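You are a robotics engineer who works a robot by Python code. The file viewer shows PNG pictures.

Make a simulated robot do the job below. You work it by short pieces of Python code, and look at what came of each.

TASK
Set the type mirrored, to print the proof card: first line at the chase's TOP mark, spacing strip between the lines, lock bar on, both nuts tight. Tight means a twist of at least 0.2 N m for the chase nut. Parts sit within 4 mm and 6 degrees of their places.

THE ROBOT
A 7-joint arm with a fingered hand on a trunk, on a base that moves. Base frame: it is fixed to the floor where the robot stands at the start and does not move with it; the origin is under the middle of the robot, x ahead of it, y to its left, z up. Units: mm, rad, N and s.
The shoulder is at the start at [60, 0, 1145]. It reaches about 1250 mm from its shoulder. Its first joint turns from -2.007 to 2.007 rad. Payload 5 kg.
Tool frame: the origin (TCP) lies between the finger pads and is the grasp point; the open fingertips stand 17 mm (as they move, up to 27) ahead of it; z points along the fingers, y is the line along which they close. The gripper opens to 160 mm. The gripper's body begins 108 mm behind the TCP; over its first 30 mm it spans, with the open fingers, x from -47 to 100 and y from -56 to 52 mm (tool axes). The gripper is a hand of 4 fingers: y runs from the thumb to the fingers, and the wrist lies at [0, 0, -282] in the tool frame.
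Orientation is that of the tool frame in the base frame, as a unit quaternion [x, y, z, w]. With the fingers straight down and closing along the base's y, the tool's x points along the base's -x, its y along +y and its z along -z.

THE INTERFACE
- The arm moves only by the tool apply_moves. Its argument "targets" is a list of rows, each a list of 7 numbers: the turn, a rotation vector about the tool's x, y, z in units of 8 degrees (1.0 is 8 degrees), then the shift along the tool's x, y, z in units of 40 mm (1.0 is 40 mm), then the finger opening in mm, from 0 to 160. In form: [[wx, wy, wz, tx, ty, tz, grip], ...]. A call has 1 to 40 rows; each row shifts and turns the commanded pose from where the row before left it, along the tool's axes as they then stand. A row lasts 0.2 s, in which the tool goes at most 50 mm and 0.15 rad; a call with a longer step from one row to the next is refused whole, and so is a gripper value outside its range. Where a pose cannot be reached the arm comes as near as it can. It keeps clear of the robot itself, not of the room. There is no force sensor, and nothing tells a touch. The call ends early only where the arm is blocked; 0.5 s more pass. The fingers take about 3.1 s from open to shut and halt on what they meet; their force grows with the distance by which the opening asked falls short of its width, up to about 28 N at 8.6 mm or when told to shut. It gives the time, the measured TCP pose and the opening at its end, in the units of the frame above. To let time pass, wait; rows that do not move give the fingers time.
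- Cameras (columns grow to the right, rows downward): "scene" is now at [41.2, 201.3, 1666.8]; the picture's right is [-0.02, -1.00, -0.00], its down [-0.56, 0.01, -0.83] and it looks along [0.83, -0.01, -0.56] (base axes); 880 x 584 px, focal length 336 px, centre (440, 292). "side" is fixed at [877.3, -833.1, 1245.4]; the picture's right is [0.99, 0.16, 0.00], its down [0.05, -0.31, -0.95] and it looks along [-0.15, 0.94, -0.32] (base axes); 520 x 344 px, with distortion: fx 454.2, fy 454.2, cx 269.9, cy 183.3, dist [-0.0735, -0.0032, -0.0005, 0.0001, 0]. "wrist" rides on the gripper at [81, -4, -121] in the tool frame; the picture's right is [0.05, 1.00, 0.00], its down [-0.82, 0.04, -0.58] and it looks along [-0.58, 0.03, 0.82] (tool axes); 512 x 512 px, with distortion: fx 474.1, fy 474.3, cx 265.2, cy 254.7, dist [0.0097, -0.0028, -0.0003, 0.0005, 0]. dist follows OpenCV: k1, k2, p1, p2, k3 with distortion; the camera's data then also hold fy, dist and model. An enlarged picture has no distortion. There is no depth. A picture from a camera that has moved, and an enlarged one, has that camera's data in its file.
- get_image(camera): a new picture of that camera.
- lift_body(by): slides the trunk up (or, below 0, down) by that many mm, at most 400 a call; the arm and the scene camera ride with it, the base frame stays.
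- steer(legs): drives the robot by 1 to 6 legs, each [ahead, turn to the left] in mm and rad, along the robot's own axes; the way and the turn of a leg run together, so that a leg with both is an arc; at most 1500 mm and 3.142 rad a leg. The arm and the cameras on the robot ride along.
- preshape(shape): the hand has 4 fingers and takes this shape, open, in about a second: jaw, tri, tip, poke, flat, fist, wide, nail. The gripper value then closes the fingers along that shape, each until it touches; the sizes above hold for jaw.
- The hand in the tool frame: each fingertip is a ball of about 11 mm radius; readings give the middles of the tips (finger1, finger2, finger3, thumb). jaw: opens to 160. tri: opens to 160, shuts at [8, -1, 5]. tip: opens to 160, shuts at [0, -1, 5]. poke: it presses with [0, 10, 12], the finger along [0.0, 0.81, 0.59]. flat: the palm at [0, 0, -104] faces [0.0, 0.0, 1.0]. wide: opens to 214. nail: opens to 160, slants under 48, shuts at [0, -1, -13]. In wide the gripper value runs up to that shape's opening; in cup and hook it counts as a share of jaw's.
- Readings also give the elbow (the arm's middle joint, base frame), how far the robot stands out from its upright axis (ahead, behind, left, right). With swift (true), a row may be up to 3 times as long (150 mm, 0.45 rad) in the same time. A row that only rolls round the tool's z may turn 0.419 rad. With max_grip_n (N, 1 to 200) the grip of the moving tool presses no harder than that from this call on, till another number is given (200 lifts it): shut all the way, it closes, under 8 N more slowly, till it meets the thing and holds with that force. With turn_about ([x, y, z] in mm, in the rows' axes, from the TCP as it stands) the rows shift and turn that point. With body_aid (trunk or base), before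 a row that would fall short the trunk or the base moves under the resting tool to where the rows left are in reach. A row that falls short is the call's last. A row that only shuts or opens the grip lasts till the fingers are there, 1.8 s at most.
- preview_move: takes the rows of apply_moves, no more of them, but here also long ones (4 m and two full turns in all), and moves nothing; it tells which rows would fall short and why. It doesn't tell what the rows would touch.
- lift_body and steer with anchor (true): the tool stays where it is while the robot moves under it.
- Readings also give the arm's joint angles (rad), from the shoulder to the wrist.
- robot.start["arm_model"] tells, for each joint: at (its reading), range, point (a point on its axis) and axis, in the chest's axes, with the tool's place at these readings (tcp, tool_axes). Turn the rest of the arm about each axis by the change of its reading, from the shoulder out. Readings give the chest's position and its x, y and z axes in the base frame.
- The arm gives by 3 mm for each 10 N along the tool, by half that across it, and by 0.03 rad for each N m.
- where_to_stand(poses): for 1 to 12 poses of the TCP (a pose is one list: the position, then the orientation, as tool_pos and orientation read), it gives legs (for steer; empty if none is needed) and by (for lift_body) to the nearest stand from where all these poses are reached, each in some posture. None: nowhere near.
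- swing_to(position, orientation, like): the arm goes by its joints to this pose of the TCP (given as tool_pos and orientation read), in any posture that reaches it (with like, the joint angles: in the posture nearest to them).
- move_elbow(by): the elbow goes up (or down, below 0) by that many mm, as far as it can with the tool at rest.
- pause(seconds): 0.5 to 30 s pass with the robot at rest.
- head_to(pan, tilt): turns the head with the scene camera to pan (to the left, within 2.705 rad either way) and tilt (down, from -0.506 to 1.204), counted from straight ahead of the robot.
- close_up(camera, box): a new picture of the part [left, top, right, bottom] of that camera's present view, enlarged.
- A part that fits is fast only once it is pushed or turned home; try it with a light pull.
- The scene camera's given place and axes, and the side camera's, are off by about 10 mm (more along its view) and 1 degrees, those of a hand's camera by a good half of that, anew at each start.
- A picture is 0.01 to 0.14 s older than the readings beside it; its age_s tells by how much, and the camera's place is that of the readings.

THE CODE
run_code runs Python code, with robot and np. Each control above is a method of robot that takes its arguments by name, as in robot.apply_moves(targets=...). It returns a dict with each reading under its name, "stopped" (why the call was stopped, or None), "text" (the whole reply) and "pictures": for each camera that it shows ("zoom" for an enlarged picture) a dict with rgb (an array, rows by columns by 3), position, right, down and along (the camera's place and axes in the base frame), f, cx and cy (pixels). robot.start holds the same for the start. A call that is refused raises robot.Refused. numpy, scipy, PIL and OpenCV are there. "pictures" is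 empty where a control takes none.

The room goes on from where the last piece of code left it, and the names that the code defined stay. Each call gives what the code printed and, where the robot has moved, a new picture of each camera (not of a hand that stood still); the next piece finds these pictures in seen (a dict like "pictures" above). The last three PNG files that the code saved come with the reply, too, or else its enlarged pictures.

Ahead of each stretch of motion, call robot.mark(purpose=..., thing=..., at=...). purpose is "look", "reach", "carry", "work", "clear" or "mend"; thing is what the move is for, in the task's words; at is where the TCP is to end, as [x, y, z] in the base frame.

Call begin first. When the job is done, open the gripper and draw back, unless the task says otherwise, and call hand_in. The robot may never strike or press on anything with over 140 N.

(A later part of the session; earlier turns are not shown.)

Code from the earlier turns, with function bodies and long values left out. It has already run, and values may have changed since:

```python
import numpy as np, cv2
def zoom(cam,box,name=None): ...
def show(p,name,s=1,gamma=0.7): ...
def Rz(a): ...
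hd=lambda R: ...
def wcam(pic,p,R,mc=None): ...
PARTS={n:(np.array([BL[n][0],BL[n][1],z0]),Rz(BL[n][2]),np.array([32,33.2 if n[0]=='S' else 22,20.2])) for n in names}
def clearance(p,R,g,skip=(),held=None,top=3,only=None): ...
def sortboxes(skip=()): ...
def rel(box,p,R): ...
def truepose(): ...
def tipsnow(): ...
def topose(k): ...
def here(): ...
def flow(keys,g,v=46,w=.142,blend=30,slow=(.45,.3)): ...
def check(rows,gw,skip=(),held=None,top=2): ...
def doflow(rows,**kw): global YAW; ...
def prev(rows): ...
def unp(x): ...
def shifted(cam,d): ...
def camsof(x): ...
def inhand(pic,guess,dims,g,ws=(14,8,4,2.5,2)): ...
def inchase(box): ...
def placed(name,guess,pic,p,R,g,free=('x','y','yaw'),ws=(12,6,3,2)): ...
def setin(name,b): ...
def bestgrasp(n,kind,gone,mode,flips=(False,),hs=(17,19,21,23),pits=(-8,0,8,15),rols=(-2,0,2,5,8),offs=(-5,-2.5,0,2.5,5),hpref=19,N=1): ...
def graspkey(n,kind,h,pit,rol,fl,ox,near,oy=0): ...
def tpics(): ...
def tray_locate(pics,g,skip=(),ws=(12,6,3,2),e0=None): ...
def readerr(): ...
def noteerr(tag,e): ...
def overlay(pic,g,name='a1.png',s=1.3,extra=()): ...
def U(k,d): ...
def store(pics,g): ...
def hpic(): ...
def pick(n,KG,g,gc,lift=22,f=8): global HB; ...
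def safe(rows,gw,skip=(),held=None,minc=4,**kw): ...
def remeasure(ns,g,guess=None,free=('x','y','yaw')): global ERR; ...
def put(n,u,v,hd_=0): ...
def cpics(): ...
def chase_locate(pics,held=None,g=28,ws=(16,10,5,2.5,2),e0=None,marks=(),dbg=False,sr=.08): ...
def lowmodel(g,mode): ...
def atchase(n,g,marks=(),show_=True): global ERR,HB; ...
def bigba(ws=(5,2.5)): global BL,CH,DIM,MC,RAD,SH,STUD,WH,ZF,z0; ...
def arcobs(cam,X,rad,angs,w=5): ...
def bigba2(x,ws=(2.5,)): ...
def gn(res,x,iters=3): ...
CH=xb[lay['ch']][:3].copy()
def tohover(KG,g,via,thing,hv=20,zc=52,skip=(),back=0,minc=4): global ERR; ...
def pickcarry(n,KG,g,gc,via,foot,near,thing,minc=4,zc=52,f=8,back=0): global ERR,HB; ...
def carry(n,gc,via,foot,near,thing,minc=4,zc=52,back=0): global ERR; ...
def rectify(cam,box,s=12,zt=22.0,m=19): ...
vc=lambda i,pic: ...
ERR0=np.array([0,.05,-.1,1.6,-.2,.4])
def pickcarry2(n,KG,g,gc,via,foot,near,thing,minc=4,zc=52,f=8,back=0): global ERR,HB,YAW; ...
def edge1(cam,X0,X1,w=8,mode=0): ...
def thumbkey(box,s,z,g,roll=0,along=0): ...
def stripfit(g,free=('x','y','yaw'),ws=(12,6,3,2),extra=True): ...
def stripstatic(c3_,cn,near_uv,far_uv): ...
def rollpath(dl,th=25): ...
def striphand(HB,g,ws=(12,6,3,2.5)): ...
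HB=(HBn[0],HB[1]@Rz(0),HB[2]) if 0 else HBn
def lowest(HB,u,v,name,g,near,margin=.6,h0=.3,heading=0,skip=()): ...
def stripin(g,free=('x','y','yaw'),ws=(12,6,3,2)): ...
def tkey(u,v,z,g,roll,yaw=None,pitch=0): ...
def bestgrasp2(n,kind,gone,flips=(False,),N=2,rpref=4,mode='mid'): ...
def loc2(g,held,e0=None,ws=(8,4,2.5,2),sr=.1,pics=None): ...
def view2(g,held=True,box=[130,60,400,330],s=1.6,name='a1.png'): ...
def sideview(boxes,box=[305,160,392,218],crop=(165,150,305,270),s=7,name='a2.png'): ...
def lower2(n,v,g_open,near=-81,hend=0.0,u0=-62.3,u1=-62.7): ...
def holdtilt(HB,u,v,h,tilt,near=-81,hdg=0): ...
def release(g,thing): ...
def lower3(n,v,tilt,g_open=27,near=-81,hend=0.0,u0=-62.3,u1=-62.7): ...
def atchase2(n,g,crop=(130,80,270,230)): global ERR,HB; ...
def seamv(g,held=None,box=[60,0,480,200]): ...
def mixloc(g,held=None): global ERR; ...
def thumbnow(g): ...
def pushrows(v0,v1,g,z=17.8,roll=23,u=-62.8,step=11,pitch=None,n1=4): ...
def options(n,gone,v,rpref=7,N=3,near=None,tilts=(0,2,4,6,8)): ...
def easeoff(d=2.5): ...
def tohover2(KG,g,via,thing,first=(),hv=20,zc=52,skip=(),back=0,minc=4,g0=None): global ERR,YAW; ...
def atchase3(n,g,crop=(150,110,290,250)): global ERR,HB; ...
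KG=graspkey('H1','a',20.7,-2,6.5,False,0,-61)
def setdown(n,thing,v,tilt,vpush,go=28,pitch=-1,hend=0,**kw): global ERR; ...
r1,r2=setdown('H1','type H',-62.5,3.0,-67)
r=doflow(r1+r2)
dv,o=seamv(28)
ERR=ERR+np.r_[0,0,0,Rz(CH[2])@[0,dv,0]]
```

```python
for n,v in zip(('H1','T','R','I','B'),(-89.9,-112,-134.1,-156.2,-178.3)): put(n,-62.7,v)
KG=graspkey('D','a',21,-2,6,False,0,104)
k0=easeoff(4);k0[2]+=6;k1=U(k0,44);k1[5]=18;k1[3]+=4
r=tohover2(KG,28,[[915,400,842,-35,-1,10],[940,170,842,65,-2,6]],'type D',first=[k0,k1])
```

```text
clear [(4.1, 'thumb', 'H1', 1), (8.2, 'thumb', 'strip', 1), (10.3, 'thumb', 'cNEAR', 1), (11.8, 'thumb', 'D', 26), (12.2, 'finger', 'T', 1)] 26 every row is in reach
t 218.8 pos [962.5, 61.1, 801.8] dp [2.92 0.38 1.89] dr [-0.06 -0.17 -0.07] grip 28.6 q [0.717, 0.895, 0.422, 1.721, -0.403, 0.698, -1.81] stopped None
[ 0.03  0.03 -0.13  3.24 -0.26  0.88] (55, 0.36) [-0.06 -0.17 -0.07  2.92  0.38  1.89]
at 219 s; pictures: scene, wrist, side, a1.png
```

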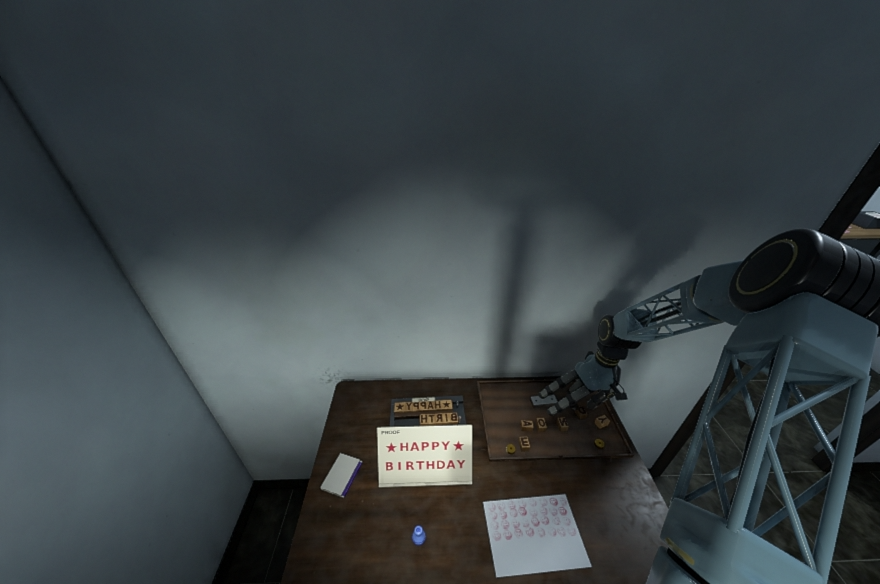

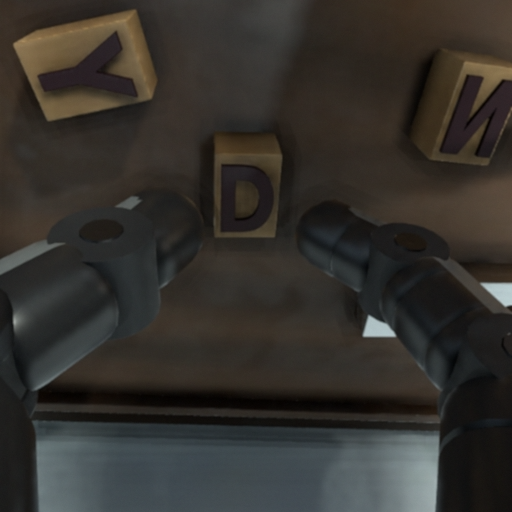

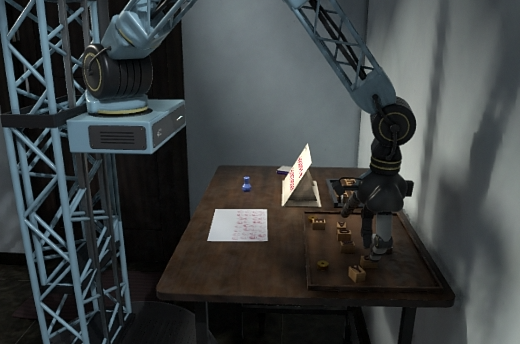

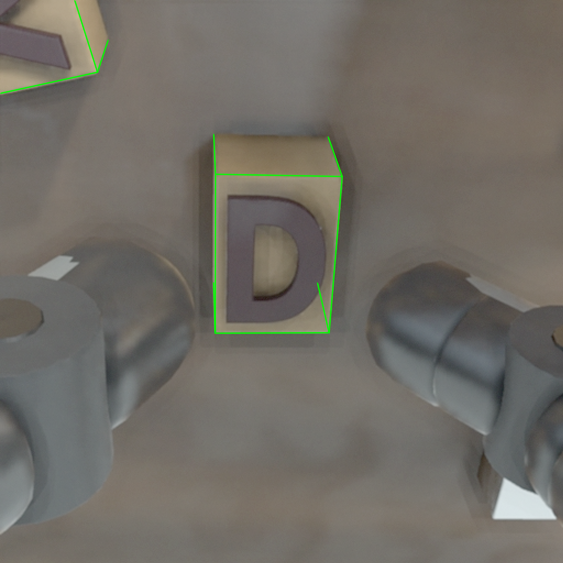

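```python
c,Rb,d=PARTS['D'];PARTS['D']=(c,Rb@Rz(180),d);print(hd(PARTS['D'][1]))
KG=graspkey('D','a',21,-2,6,False,0,-76);print(KG,clearance(*topose(KG),0,skip=['D'],top=4,only=lowmodel(28,'both')))
h=here();mid=(U(h,0)+U(KG,20))/2+[0,0,10,0,0,0];q1=(h+mid)/2+[0,0,5,0,0,0];q2=(U(KG,20)+mid)/2+[0,0,5,0,0,0]
rows=flow([q1,q2,U(KG,20)],28,w=.146)
print(check(rows,28),prev(rows))
```

```text
14.327179146278851
[960.59  61.45 780.31 -75.67  -2.     6.  ] [(3.9, 'thumb', 'tray'), (7.2, 'thumb', 'table'), (11.1, 'spare', 'rim0'), (20.3, 'thumb', 'N')]
([(11.8, 'thumb', 'D', 24), (20.5, 'thumb', 'Y1', 4), (23.4, 'spare', 'N', 1), (26.5, 'spare', 'bar', 1), (27.2, 'thumb', 'table', 24), (28.6, 'finger', 'Y1', 24)], 24) every row is in reach
at 219 s; pictures: scene, wrist, side
```

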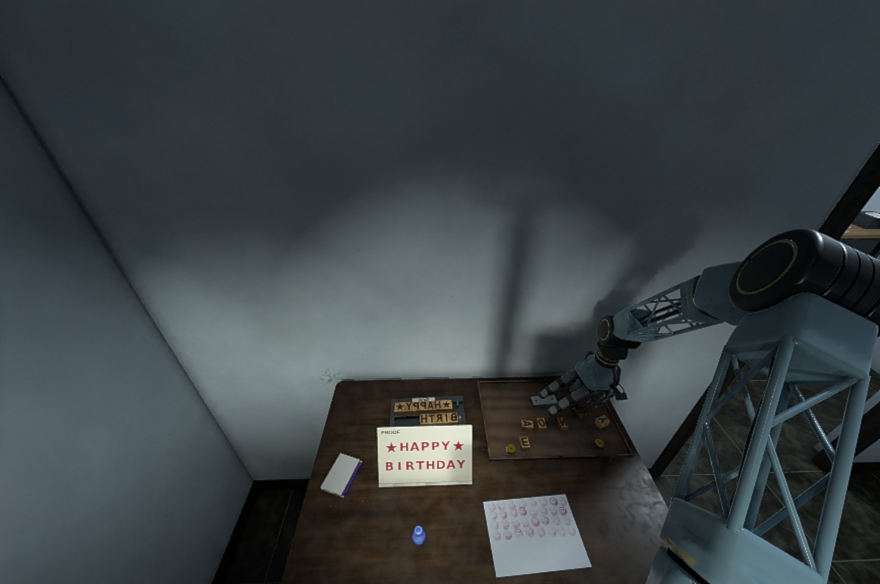

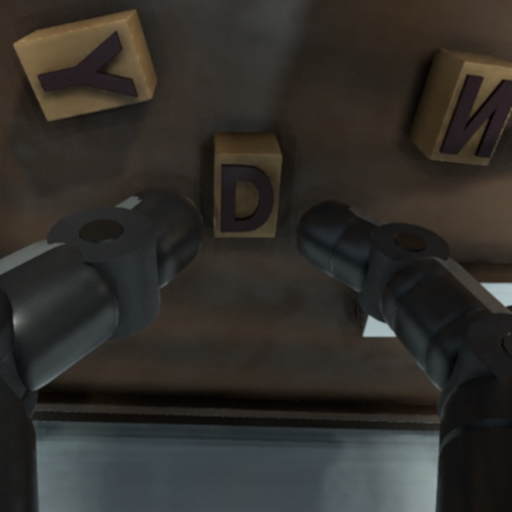

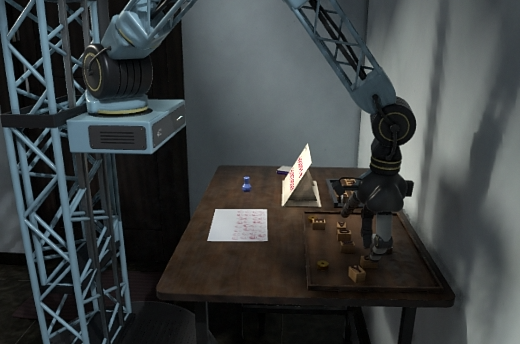

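```python
robot.mark(purpose='mend',thing='type D',at=[float(x) for x in KG[:3]])
r=doflow(rows)
tp=tpics();e,q=tray_locate(tp,28,e0=(readerr()+ERR0)/2);print(e,q,readerr());ERR=e;overlay(tp[0],28,s=1.1)
```

```text
t 224.0 pos [960.3, 61.9, 802.9] dp [2.95 0.2  3.47] dr [-0.09 -0.13 -0.31] grip 28.6 q [-0.01, 0.846, -0.466, 1.866, 0.597, 0.475, 0.607] stopped None
[-0.23 -0.1  -0.39  1.92  0.83  2.22] (44, 0.36) [-0.09 -0.13 -0.31  2.95  0.2   3.47]
at 224 s; pictures: scene, wrist, side, a1.png
```

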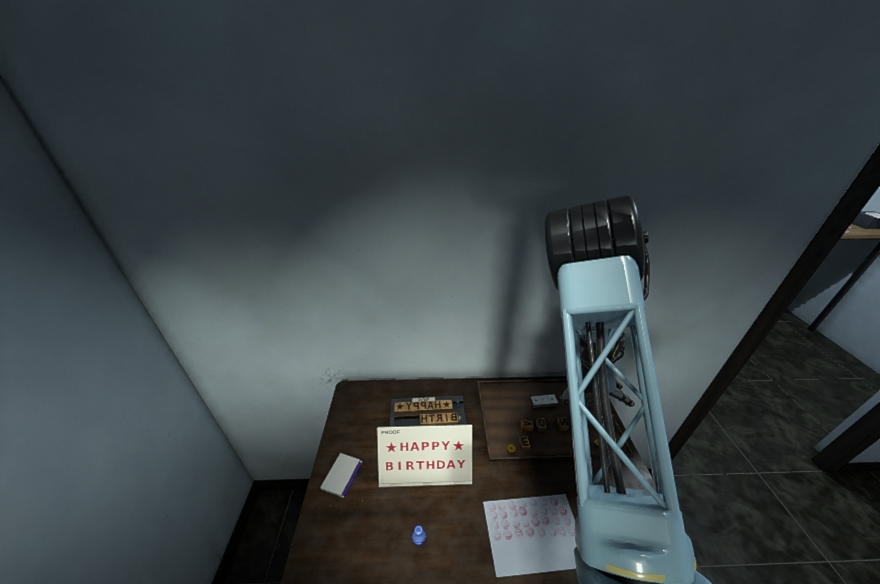

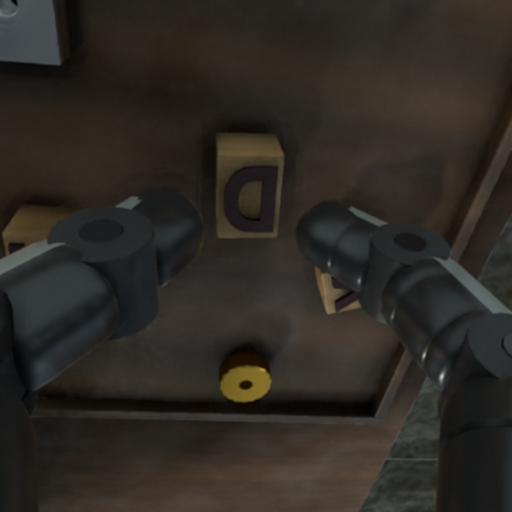

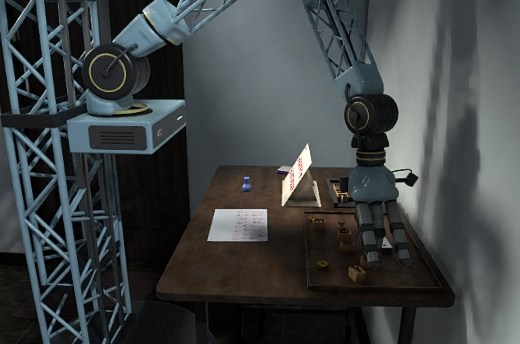

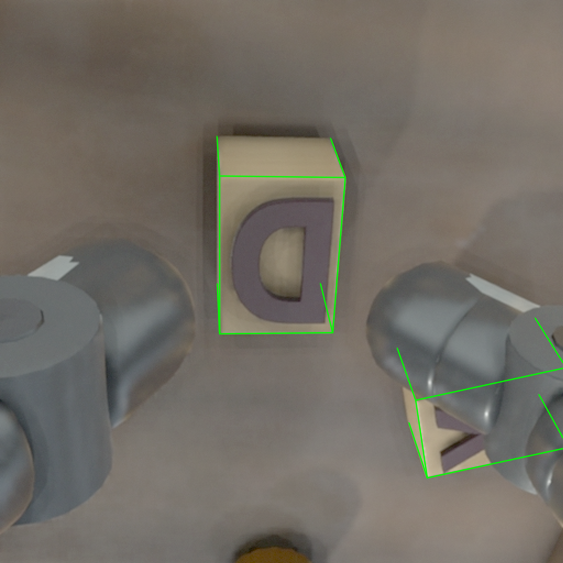

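```python
nz=zoom('wrist',[196,330,296,430]);NUTPIC=wcam(nz,*truepose());show(nz,'a3.png',1.2)
r=pickcarry3('D',KG,28,16,[],(-65,-42,14),2.5,'type D')
print(r['grip_width'])
if r['grip_width']>17: e=atchase3('D',19,crop=(130,80,270,220))
```

```text
clear [(2.1, 'held', 'cNEAR', 15), (3.2, 'held', 'strip', 15), (13.6, 'finger', 'H1', 15), (13.6, 'held', 'table', 1)] 15 every row is in reach
t 230.2 pos [872.7, 583.6, 799.8] dp [2.45 0.06 4.25] dr [-0.07  0.1   0.02] grip 19.4 q [-0.993, 0.944, -0.656, 1.805, 0.639, 0.654, 1.536] stopped None
19.4
hand [-1.31 -0.41  0.59  0.03 -0.94 -1.91] (74, 0.33) 
read [-0.07  0.1   0.02  2.45  0.06  4.25] seams 0.6999999999999971 0.9999999999999973 
loc2 [-0.09  0.12 -0.01  3.52 -0.1   3.49] (92, 0.23) 
ERR [-0.09  0.12 -0.01  2.71  0.56  1.83] [-63.98 -40.69  17.68  -0.6   -0.39  -3.87]
at 230 s; pictures: scene, wrist, side, a3.png, a1.png, a2.png
```

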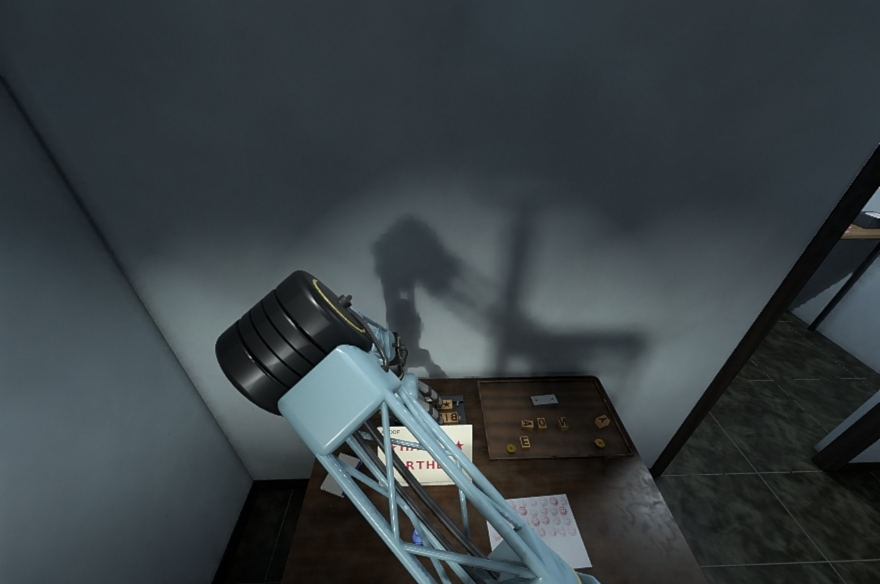

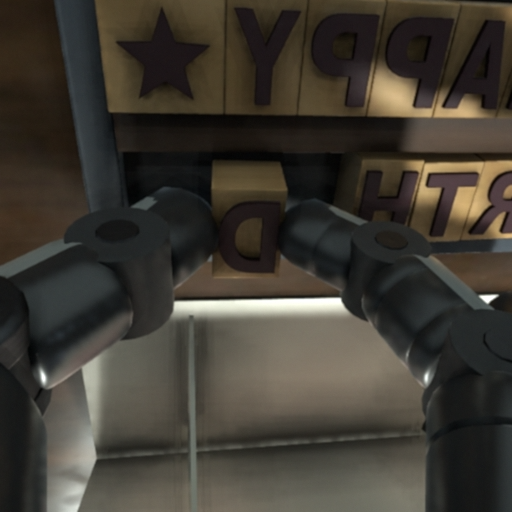

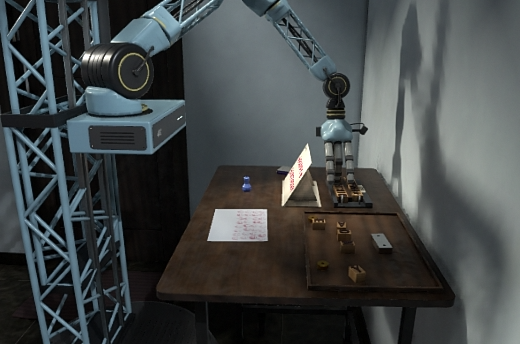

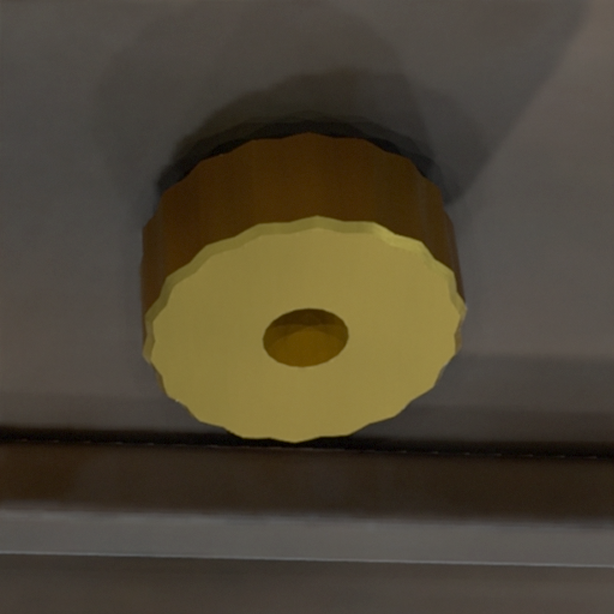

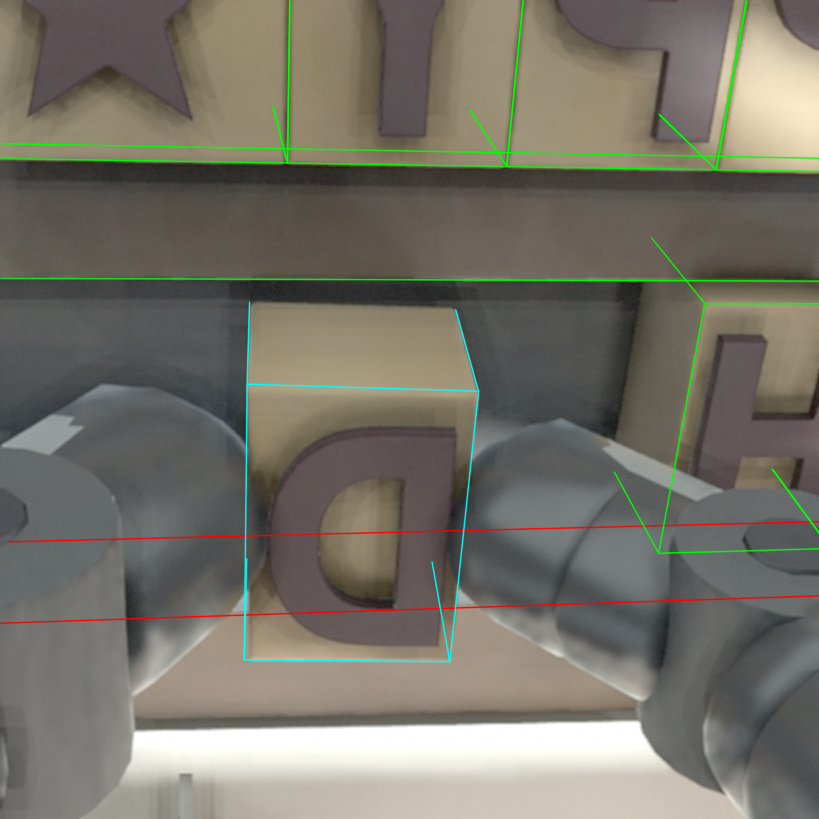

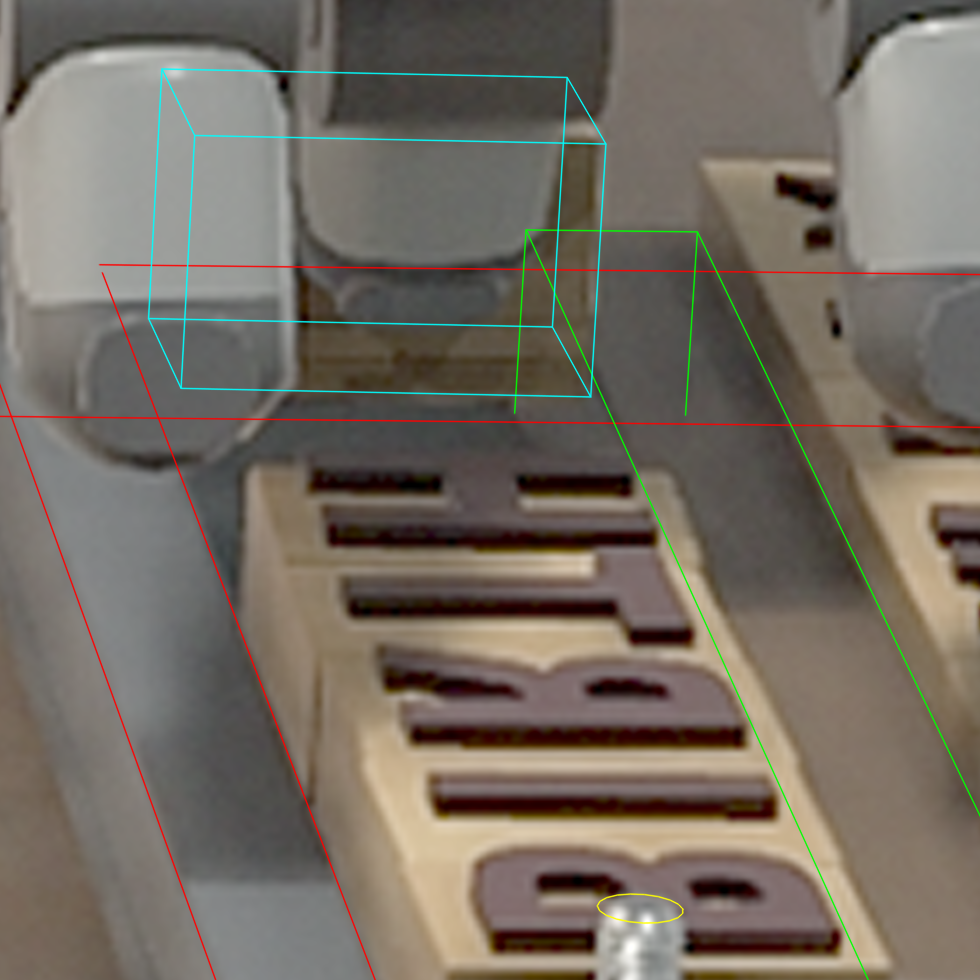

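```python
for v in (-40,-41,-42):
  for t in (3.5,4.5,5.5):
    k=holdtilt(HB,-62.6,v,.2,t);print('   ',v,t,k[5],clearance(*topose(k),27,skip=['D'],top=4))
r1,r2=setdown('D','type D',-41,4.3,-44.8,go=27,hend=.4)
```

```text
-40 3.5 8.21837379733118 [(1.4, 'thumb', 'cLEFT'), (1.9, 'thumb', 'cFLOOR'), (2.4, 'finger', 'H1'), (3.4, 'spare', 'H2')]
    -40 4.5 9.219058992603705 [(0.9, 'thumb', 'cLEFT'), (1.7, 'thumb', 'cFLOOR'), (3.2, 'finger', 'H1'), (4.0, 'thumb', 'strip')]
    -40 5.5 10.219753535970847 [(0.5, 'thumb', 'cLEFT'), (1.4, 'thumb', 'cFLOOR'), (3.9, 'thumb', 'strip'), (4.0, 'finger', 'H1')]
    -41 3.5 8.21837379733118 [(1.6, 'finger', 'H1'), (1.9, 'thumb', 'cFLOOR'), (2.2, 'thumb', 'cLEFT'), (3.4, 'spare', 'H2')]
    -41 4.5 9.219058992603705 [(1.7, 'thumb', 'cFLOOR'), (1.8, 'thumb', 'cLEFT'), (2.4, 'finger', 'H1'), (4.0, 'thumb', 'strip')]
    -41 5.5 10.219753535970847 [(1.3, 'thumb', 'cLEFT'), (1.4, 'thumb', 'cFLOOR'), (3.2, 'finger', 'H1'), (3.9, 'thumb', 'strip')]
    -42 3.5 8.21837379733118 [(0.8, 'finger', 'H1'), (1.9, 'thumb', 'cFLOOR'), (3.1, 'thumb', 'cLEFT'), (3.4, 'spare', 'H2')]
    -42 4.5 9.219058992603705 [(1.6, 'finger', 'H1'), (1.7, 'thumb', 'cFLOOR'), (2.6, 'thumb', 'cLEFT'), (4.0, 'thumb', 'strip')]
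    -42 5.5 10.219753535970847 [(1.4, 'thumb', 'cFLOOR'), (2.2, 'thumb', 'cLEFT'), (2.3, 'finger', 'H1'), (3.9, 'thumb', 'strip')]
[-63.98 -40.69  17.68  -0.6   -0.39  -3.87] [874.07 584.19 780.91 -79.95  -2.3    9.02] [(1.9, 'thumb', 'cFLOOR'), (2.0, 'thumb', 'cLEFT'), (2.3, 'finger', 'H1')]
t 231.7 pos [874.8, 585.0, 781.5] dp [3.44 1.38 2.42] dr [ 0.01 -0.24 -0.07] grip 19.4 q [-0.991, 0.97, -0.644, 1.799, 0.646, 0.621, 1.536] stopped None
[ 0.01 -0.24 -0.07  3.44  1.38  2.42]
in hand [-0.64 -0.7  -0.9  -0.35  0.2   0.42] (47, 0.22)
seams 1.1999999999999975 [np.float64(-1.3), np.float64(-1.2), np.float64(-1.3), np.float64(-1.2)] [-62.88 -13.04  17.25]
([(1.0, 'thumb', 'cLEFT', 1), (1.4, 'finger', 'D', 1), (3.0, 'thumb', 'D', 4), (4.1, 'thumb', 'strip', 1), (4.2, 'finger', 'H1', 1), (4.9, 'thumb', 'cNEAR', 1)], 4) ([(1.0, 'thumb', 'cLEFT', 1), (4.0, 'thumb', 'strip', 8), (4.9, 'thumb', 'cNEAR', 1), (6.5, 'thumb', 'table', 1), (7.9, 'spare', 'H2', 1), (11.7, 'spare', 'A1', 1)], 8) every row is in reach
at 233 s; pictures: scene, wrist, side, a1.png
```

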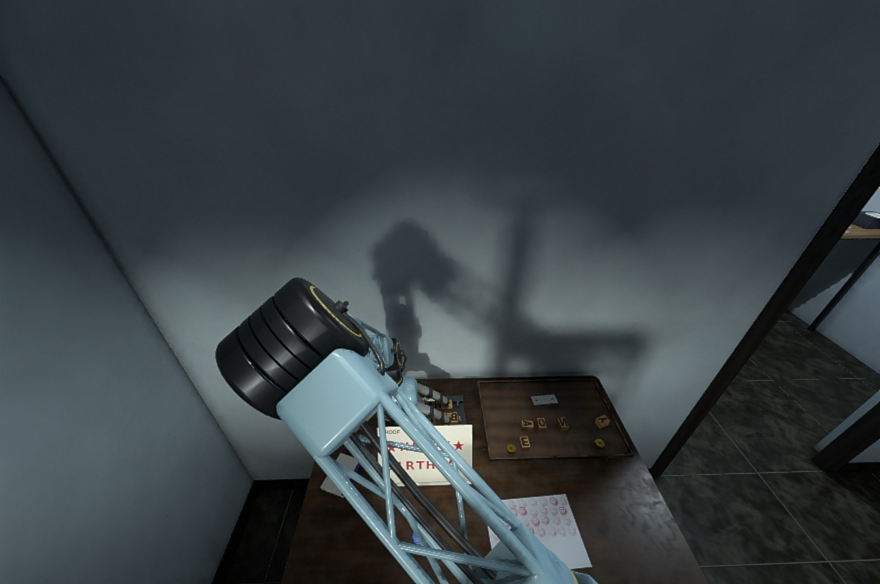

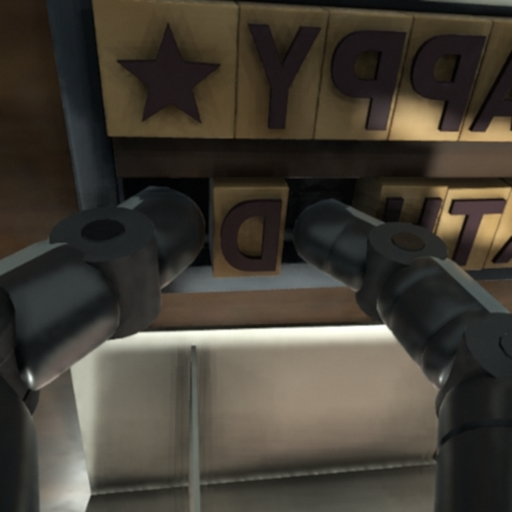

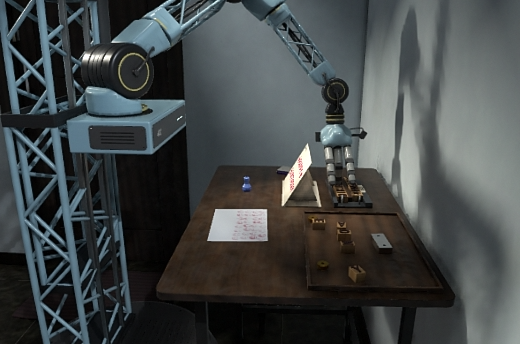

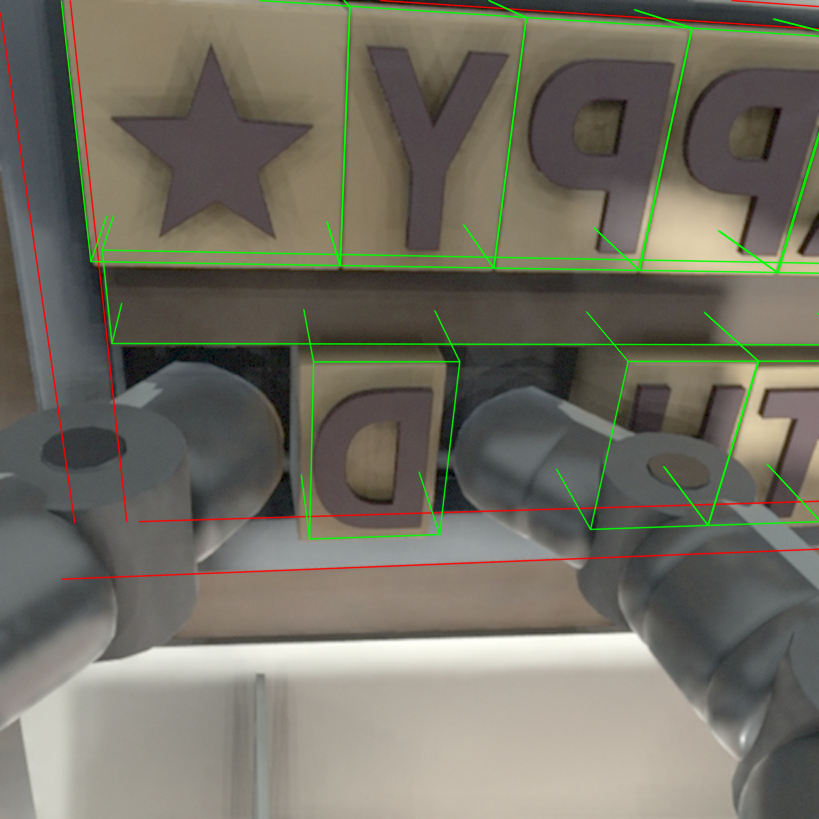

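```python
robot.mark(purpose='work',thing='type D',at=[float(x) for x in r2[-1][0][:3]])
r=doflow(r1+r2)
put('D',-62.7,-68)
dv,o=seamv(27);ERR=ERR+np.r_[0,0,0,Rz(CH[2])@[0,dv,0]];print('seams',dv,o,thumbnow(27))
view2(27,held=False,box=[60,0,480,420],s=1.3,name='a2.png')
z=zoom('scene',[480,380,620,473]);show(z,'a1.png')
for a in [(23,0,0),(23,-4,0),(23,-4,2),(22.5,-4,-1),(23,-7,0)]:
    K=graspkey('A2','a',a[0],a[1],a[2],False,0,-179);print(a,clearance(*topose(K),0,skip=['A2'],top=3,only=lowmodel(27,'both')),clearance(*topose(K),0,skip=['A2'],top=2,only=lowmodel(27,'mid')))
    c,R=rel(PARTS['A2'],*topose(K));H_=(c,R,sortboxes()['A2'][2])
    for v in (-20,-22):
      for t in (0,2,4,6):
        for hh in np.arange(0,10,.25):
            k=holdtilt(H_,-62.6,v,hh,t);c=min(clearance(*topose(k),gg,skip=['A2'],top=1)[0] for gg in(19,26))
            if c[0]>=1: print('   ',v,t,hh,c,clearance(*topose(k),26,skip=['A2'],top=4)[1:]);break
```

```text
t 235.2 pos [878.4, 556.6, 787.3] dp [2.56 1.67 1.73] dr [ 0.26 -0.01 -0.01] grip 28.1 q [-1.115, 1.091, -0.798, 1.728, 0.501, 0.773, 1.712] stopped None
seams -0.30000000000000426 [np.float64(0.5), np.float64(0.3), np.float64(0.1), np.float64(0.0), np.float64(-2.9), np.float64(1.1)] [-62.8 -45.1  17.8]
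(23, 0, 0) [(3.2, 'finger', 'E'), (4.2, 'spare', 'rim3'), (9.0, 'thumb', 'tray')] [(3.2, 'finger', 'E'), (9.0, 'thumb', 'tray')]
    -20 0 9.25 (1.1, 'spare', 'A1') [(3.7, 'spare', 'H2'), (6.1, 'finger', 'D'), (6.4, 'thumb', 'cLEFT')]
    -20 2 5.5 (1.0, 'spare', 'A1') [(2.0, 'thumb', 'cLEFT'), (4.1, 'spare', 'H2'), (5.0, 'finger', 'D')]
    -20 4 5.25 (1.2, 'thumb', 'cLEFT') [(4.3, 'spare', 'A1'), (6.3, 'finger', 'D'), (7.6, 'spare', 'H2')]
    -20 6 5.75 (1.0, 'thumb', 'cLEFT') [(8.0, 'finger', 'D'), (8.3, 'spare', 'A1'), (9.9, 'thumb', 'strip')]
    -22 0 9.25 (1.1, 'spare', 'A1') [(2.9, 'spare', 'H2'), (4.6, 'finger', 'D'), (6.4, 'thumb', 'cLEFT')]
    -22 2 5.5 (1.0, 'spare', 'A1') [(2.0, 'thumb', 'cLEFT'), (3.2, 'spare', 'H2'), (3.5, 'finger', 'D')]
    -22 4 5.25 (1.2, 'thumb', 'cLEFT') [(4.3, 'spare', 'A1'), (4.8, 'finger', 'D'), (6.6, 'spare', 'H2')]
    -22 6 5.75 (1.0, 'thumb', 'cLEFT') [(6.5, 'finger', 'D'), (8.3, 'spare', 'A1'), (9.2, 'thumb', 'strip')]
(23, -4, 0) [(2.2, 'spare', 'rim3'), (3.0, 'finger', 'E'), (8.6, 'thumb', 'tray')] [(3.0, 'finger', 'E'), (8.6, 'thumb', 'tray')]
    -20 0 7.0 (1.0, 'spare', 'A1') [(3.6, 'spare', 'H2'), (3.8, 'thumb', 'cLEFT'), (4.5, 'finger', 'D')]
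    -20 2 5.0 (1.2, 'thumb', 'cLEFT') [(2.6, 'spare', 'A1'), (4.7, 'finger', 'D'), (5.5, 'spare', 'H2')]
    -20 4 5.5 (1.1, 'thumb', 'cLEFT') [(6.5, 'finger', 'D'), (6.6, 'spare', 'A1'), (9.1, 'spare', 'T')]
    -20 6 6.25 (1.2, 'thumb', 'cLEFT') [(8.3, 'finger', 'D'), (10.3, 'thumb', 'strip'), (10.9, 'spare', 'A1')]
    -22 0 7.0 (1.0, 'spare', 'A1') [(2.8, 'spare', 'H2'), (3.1, 'finger', 'D'), (3.8, 'thumb', 'cLEFT')]
    -22 2 5.0 (1.2, 'thumb', 'cLEFT') [(2.6, 'spare', 'A1'), (3.2, 'finger', 'D'), (4.6, 'spare', 'H2')]
    -22 4 5.5 (1.1, 'thumb', 'cLEFT') [(4.9, 'finger', 'D'), (6.6, 'spare', 'A1'), (8.7, 'spare', 'H2')]
    -22 6 6.25 (1.2, 'thumb', 'cLEFT') [(6.8, 'finger', 'D'), (9.5, 'thumb', 'strip'), (10.9, 'spare', 'A1')]
(23, -4, 2) [(3.8, 'finger', 'E'), (5.5, 'spare', 'rim3'), (7.7, 'thumb', 'tray')] [(3.8, 'finger', 'E'), (7.7, 'thumb', 'tray')]
    -20 0 5.25 (1.1, 'thumb', 'cLEFT') [(2.5, 'spare', 'A1'), (4.0, 'finger', 'D'), (5.0, 'spare', 'H2')]
    -20 2 5.75 (1.0, 'thumb', 'cLEFT') [(5.8, 'finger', 'D'), (6.6, 'spare', 'A1'), (9.2, 'spare', 'H2')]
    -20 4 6.5 (1.1, 'thumb', 'cLEFT') [(7.6, 'finger', 'D'), (9.9, 'thumb', 'strip'), (10.9, 'spare', 'A1')]
    -20 6 7.0 (1.0, 'thumb', 'cLEFT') [(9.4, 'finger', 'D'), (10.1, 'thumb', 'strip'), (10.9, 'thumb', 'cNEAR')]
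    -22 0 5.25 (1.1, 'thumb', 'cLEFT') [(2.5, 'finger', 'D'), (2.5, 'spare', 'A1'), (4.2, 'spare', 'H2')]
    -22 2 5.75 (1.0, 'thumb', 'cLEFT') [(4.2, 'finger', 'D'), (6.6, 'spare', 'A1'), (8.3, 'spare', 'H2')]
    -22 4 6.5 (1.1, 'thumb', 'cLEFT') [(6.1, 'finger', 'D'), (9.2, 'thumb', 'strip'), (10.9, 'spare', 'A1')]
    -22 6 7.0 (1.0, 'thumb', 'cLEFT') [(7.9, 'finger', 'D'), (9.4, 'thumb', 'strip'), (10.9, 'thumb', 'cNEAR')]
(22.5, -4, -1) [(-0.0, 'spare', 'rim3'), (2.3, 'finger', 'E'), (8.6, 'thumb', 'tray')] [(2.3, 'finger', 'E'), (8.6, 'thumb', 'tray')]
    -20 0 9.25 (1.0, 'spare', 'A1') [(3.7, 'spare', 'H2'), (5.4, 'spare', 'T'), (5.5, 'finger', 'D')]
    -20 2 5.5 (1.0, 'spare', 'A1') [(1.7, 'thumb', 'cLEFT'), (4.0, 'spare', 'H2'), (4.3, 'finger', 'D')]
    -20 4 5.5 (1.0, 'thumb', 'cLEFT') [(4.5, 'spare', 'A1'), (5.8, 'finger', 'D'), (7.5, 'spare', 'T')]
    -20 6 6.25 (1.2, 'thumb', 'cLEFT') [(7.8, 'finger', 'D'), (8.8, 'spare', 'A1'), (10.3, 'thumb', 'strip')]
    -22 0 9.25 (1.0, 'spare', 'A1') [(2.8, 'spare', 'H2'), (4.0, 'finger', 'D'), (5.4, 'spare', 'T')]
    -22 2 5.5 (1.0, 'spare', 'A1') [(1.7, 'thumb', 'cLEFT'), (2.9, 'finger', 'D'), (3.1, 'spare', 'H2')]
    -22 4 5.5 (1.0, 'thumb', 'cLEFT') [(4.3, 'finger', 'D'), (4.5, 'spare', 'A1'), (6.8, 'spare', 'H2')]
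    -22 6 6.25 (1.2, 'thumb', 'cLEFT') [(6.1, 'finger', 'D'), (8.8, 'spare', 'A1'), (9.5, 'thumb', 'strip')]
(23, -7, 0) [(0.6, 'spare', 'rim3'), (2.9, 'finger', 'E'), (8.4, 'thumb', 'tray')] [(2.9, 'finger', 'E'), (8.4, 'thumb', 'tray')]
    -20 0 5.5 (1.1, 'spare', 'A1') [(2.1, 'thumb', 'cLEFT'), (3.0, 'spare', 'cNEAR'), (3.5, 'finger', 'D')]
    -20 2 5.0 (1.0, 'thumb', 'cLEFT') [(4.1, 'spare', 'A1'), (4.7, 'finger', 'D'), (5.4, 'spare', 'T')]
    -20 4 5.75 (1.1, 'thumb', 'cLEFT') [(6.7, 'finger', 'D'), (8.1, 'spare', 'T'), (8.4, 'spare', 'A1')]
    -20 6 6.25 (1.0, 'thumb', 'cLEFT') [(8.3, 'finger', 'D'), (10.3, 'thumb', 'strip'), (10.9, 'thumb', 'cNEAR')]
    -22 0 5.5 (1.1, 'spare', 'A1') [(2.0, 'finger', 'D'), (2.1, 'thumb', 'cLEFT'), (2.8, 'spare', 'H2')]
    -22 2 5.0 (1.0, 'thumb', 'cLEFT') [(3.2, 'finger', 'D'), (4.1, 'spare', 'A1'), (5.4, 'spare', 'T')]
    -22 4 5.75 (1.1, 'thumb', 'cLEFT') [(5.1, 'finger', 'D'), (8.1, 'spare', 'T'), (8.4, 'spare', 'A1')]
    -22 6 6.25 (1.0, 'thumb', 'cLEFT') [(6.8, 'finger', 'D'), (9.6, 'thumb', 'strip'), (10.9, 'thumb', 'cNEAR')]
at 235 s; pictures: scene, wrist, side, a2.png, a1.png
```

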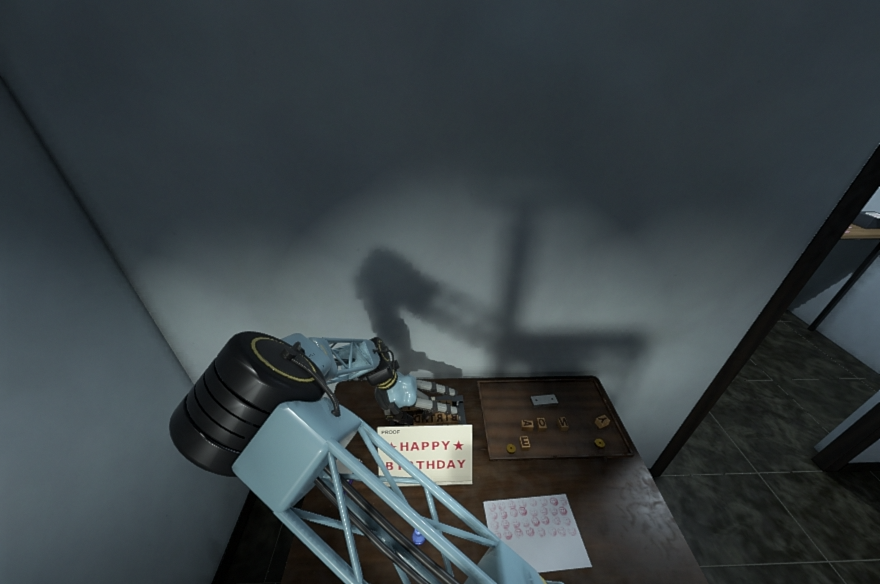

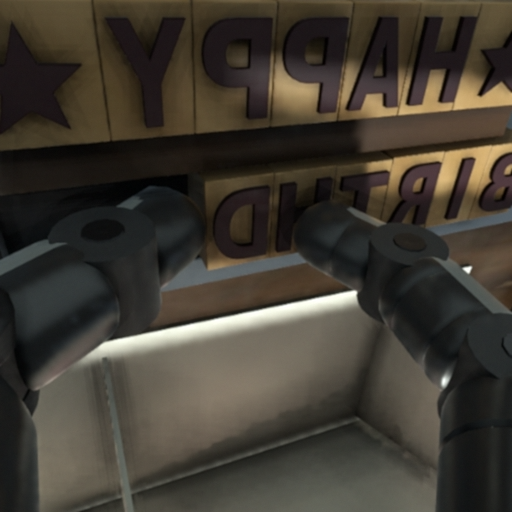

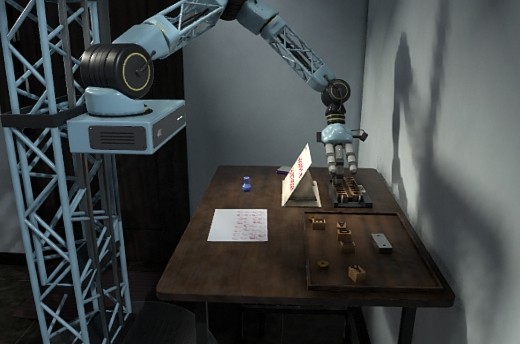

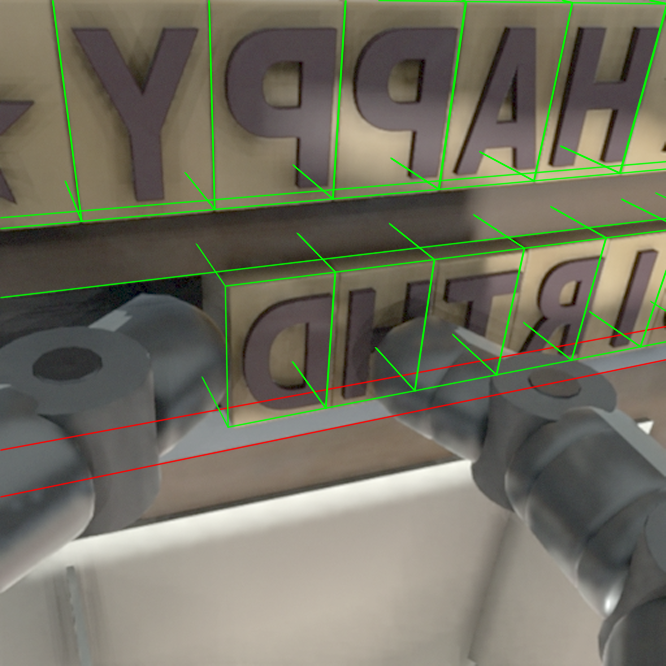

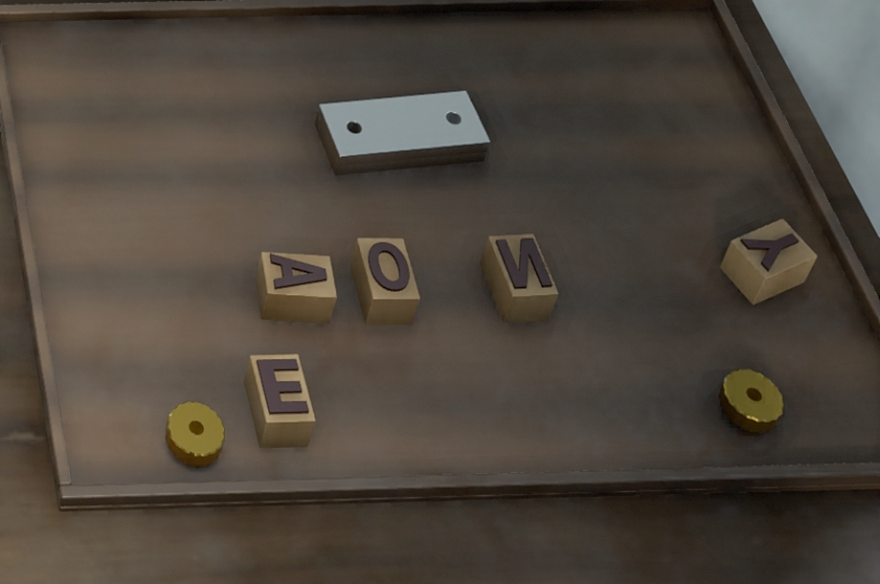

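```python
KG=graspkey('A2','a',23,-3,.5,False,0,-179)
k0=easeoff(4);k0[2]+=6;k1=U(k0,44);k1[5]=18
r=tohover2(KG,27,[[912,400,842,-108,-2,10],[905,290,840,-155,-3,3]],'type A',first=[k0,k1])
```

```text
clear [(2.9, 'thumb', 'D', 1), (7.9, 'thumb', 'strip', 1), (10.4, 'thumb', 'cNEAR', 1), (11.7, 'finger', 'H1', 1), (14.6, 'finger', 'T', 1)] 16 every row is in reach
t 238.8 pos [896.9, 232.8, 803.1] dp [0.54 1.28 1.17] dr [-0.16  0.15 -0.09] grip 28.2 q [-0.602, 0.979, -0.895, 2.025, 1.112, 0.744, 2.238] stopped None
[ 0.18  0.27 -0.16  1.34  1.78  0.72] (71, 0.39) [-0.16  0.15 -0.09  0.54  1.28  1.17]
at 239 s; pictures: scene, wrist, side, a1.png
```

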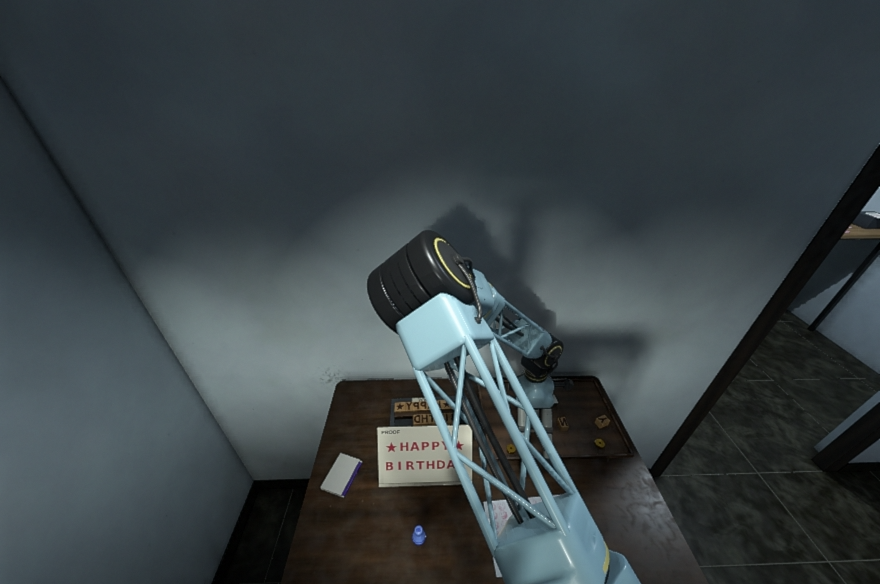

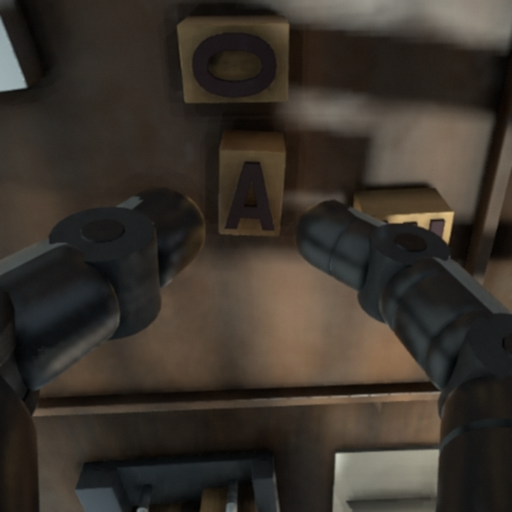

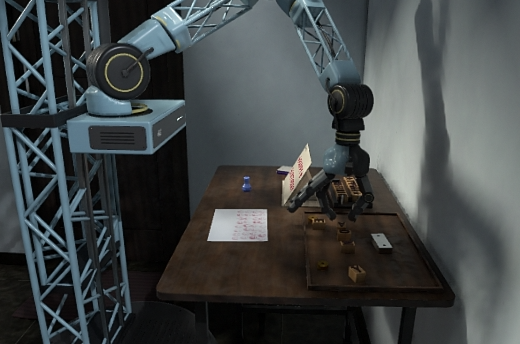

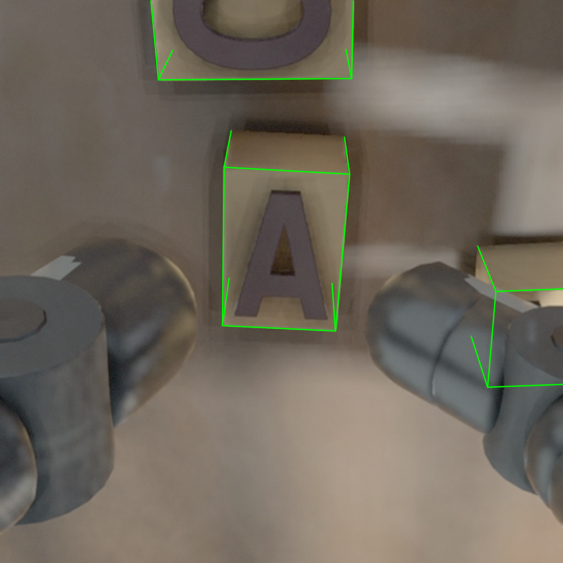

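```python
KG=graspkey('A2','a',23.2,-3,.5,False,0,-179)
r=pickcarry3('A2',KG,27,16,[[905,290,840,-155,-3,2],[905,430,840,-100,-3,3]],(-65,-22,14),2.5,'type A')
print(r['grip_width'])
if r['grip_width']>17: e=atchase3('A2',19,crop=(125,65,265,205))
```

```text
clear [(2.1, 'held', 'cNEAR', 17), (3.2, 'held', 'strip', 17), (10.3, 'thumb', 'cLEFT', 17), (12.4, 'finger', 'D', 17)] 17 every row is in reach
t 245.7 pos [870.1, 603.2, 798.6] dp [3.08 0.35 0.8 ] dr [ 0.22  0.09 -0.1 ] grip 19.2 q [-0.956, 0.915, -0.607, 1.826, 0.745, 0.611, 1.438] stopped None
19.2
hand [-2.38 -0.38 -0.41  0.31 -0.98  0.39] (78, 0.32) 
read [ 0.22  0.09 -0.1   3.08  0.35  0.8 ] seams -3.552713678800501e-15 1.0999999999999974 
loc2 [ 0.15  0.11 -0.27  4.12 -0.61  2.16] (79, 0.19) 
ERR [ 0.15  0.11 -0.27  3.19  0.26  0.1 ] [-63.19 -21.6   13.81   0.09  -0.44  -4.74]
at 246 s; pictures: scene, wrist, side, a1.png, a2.png
```

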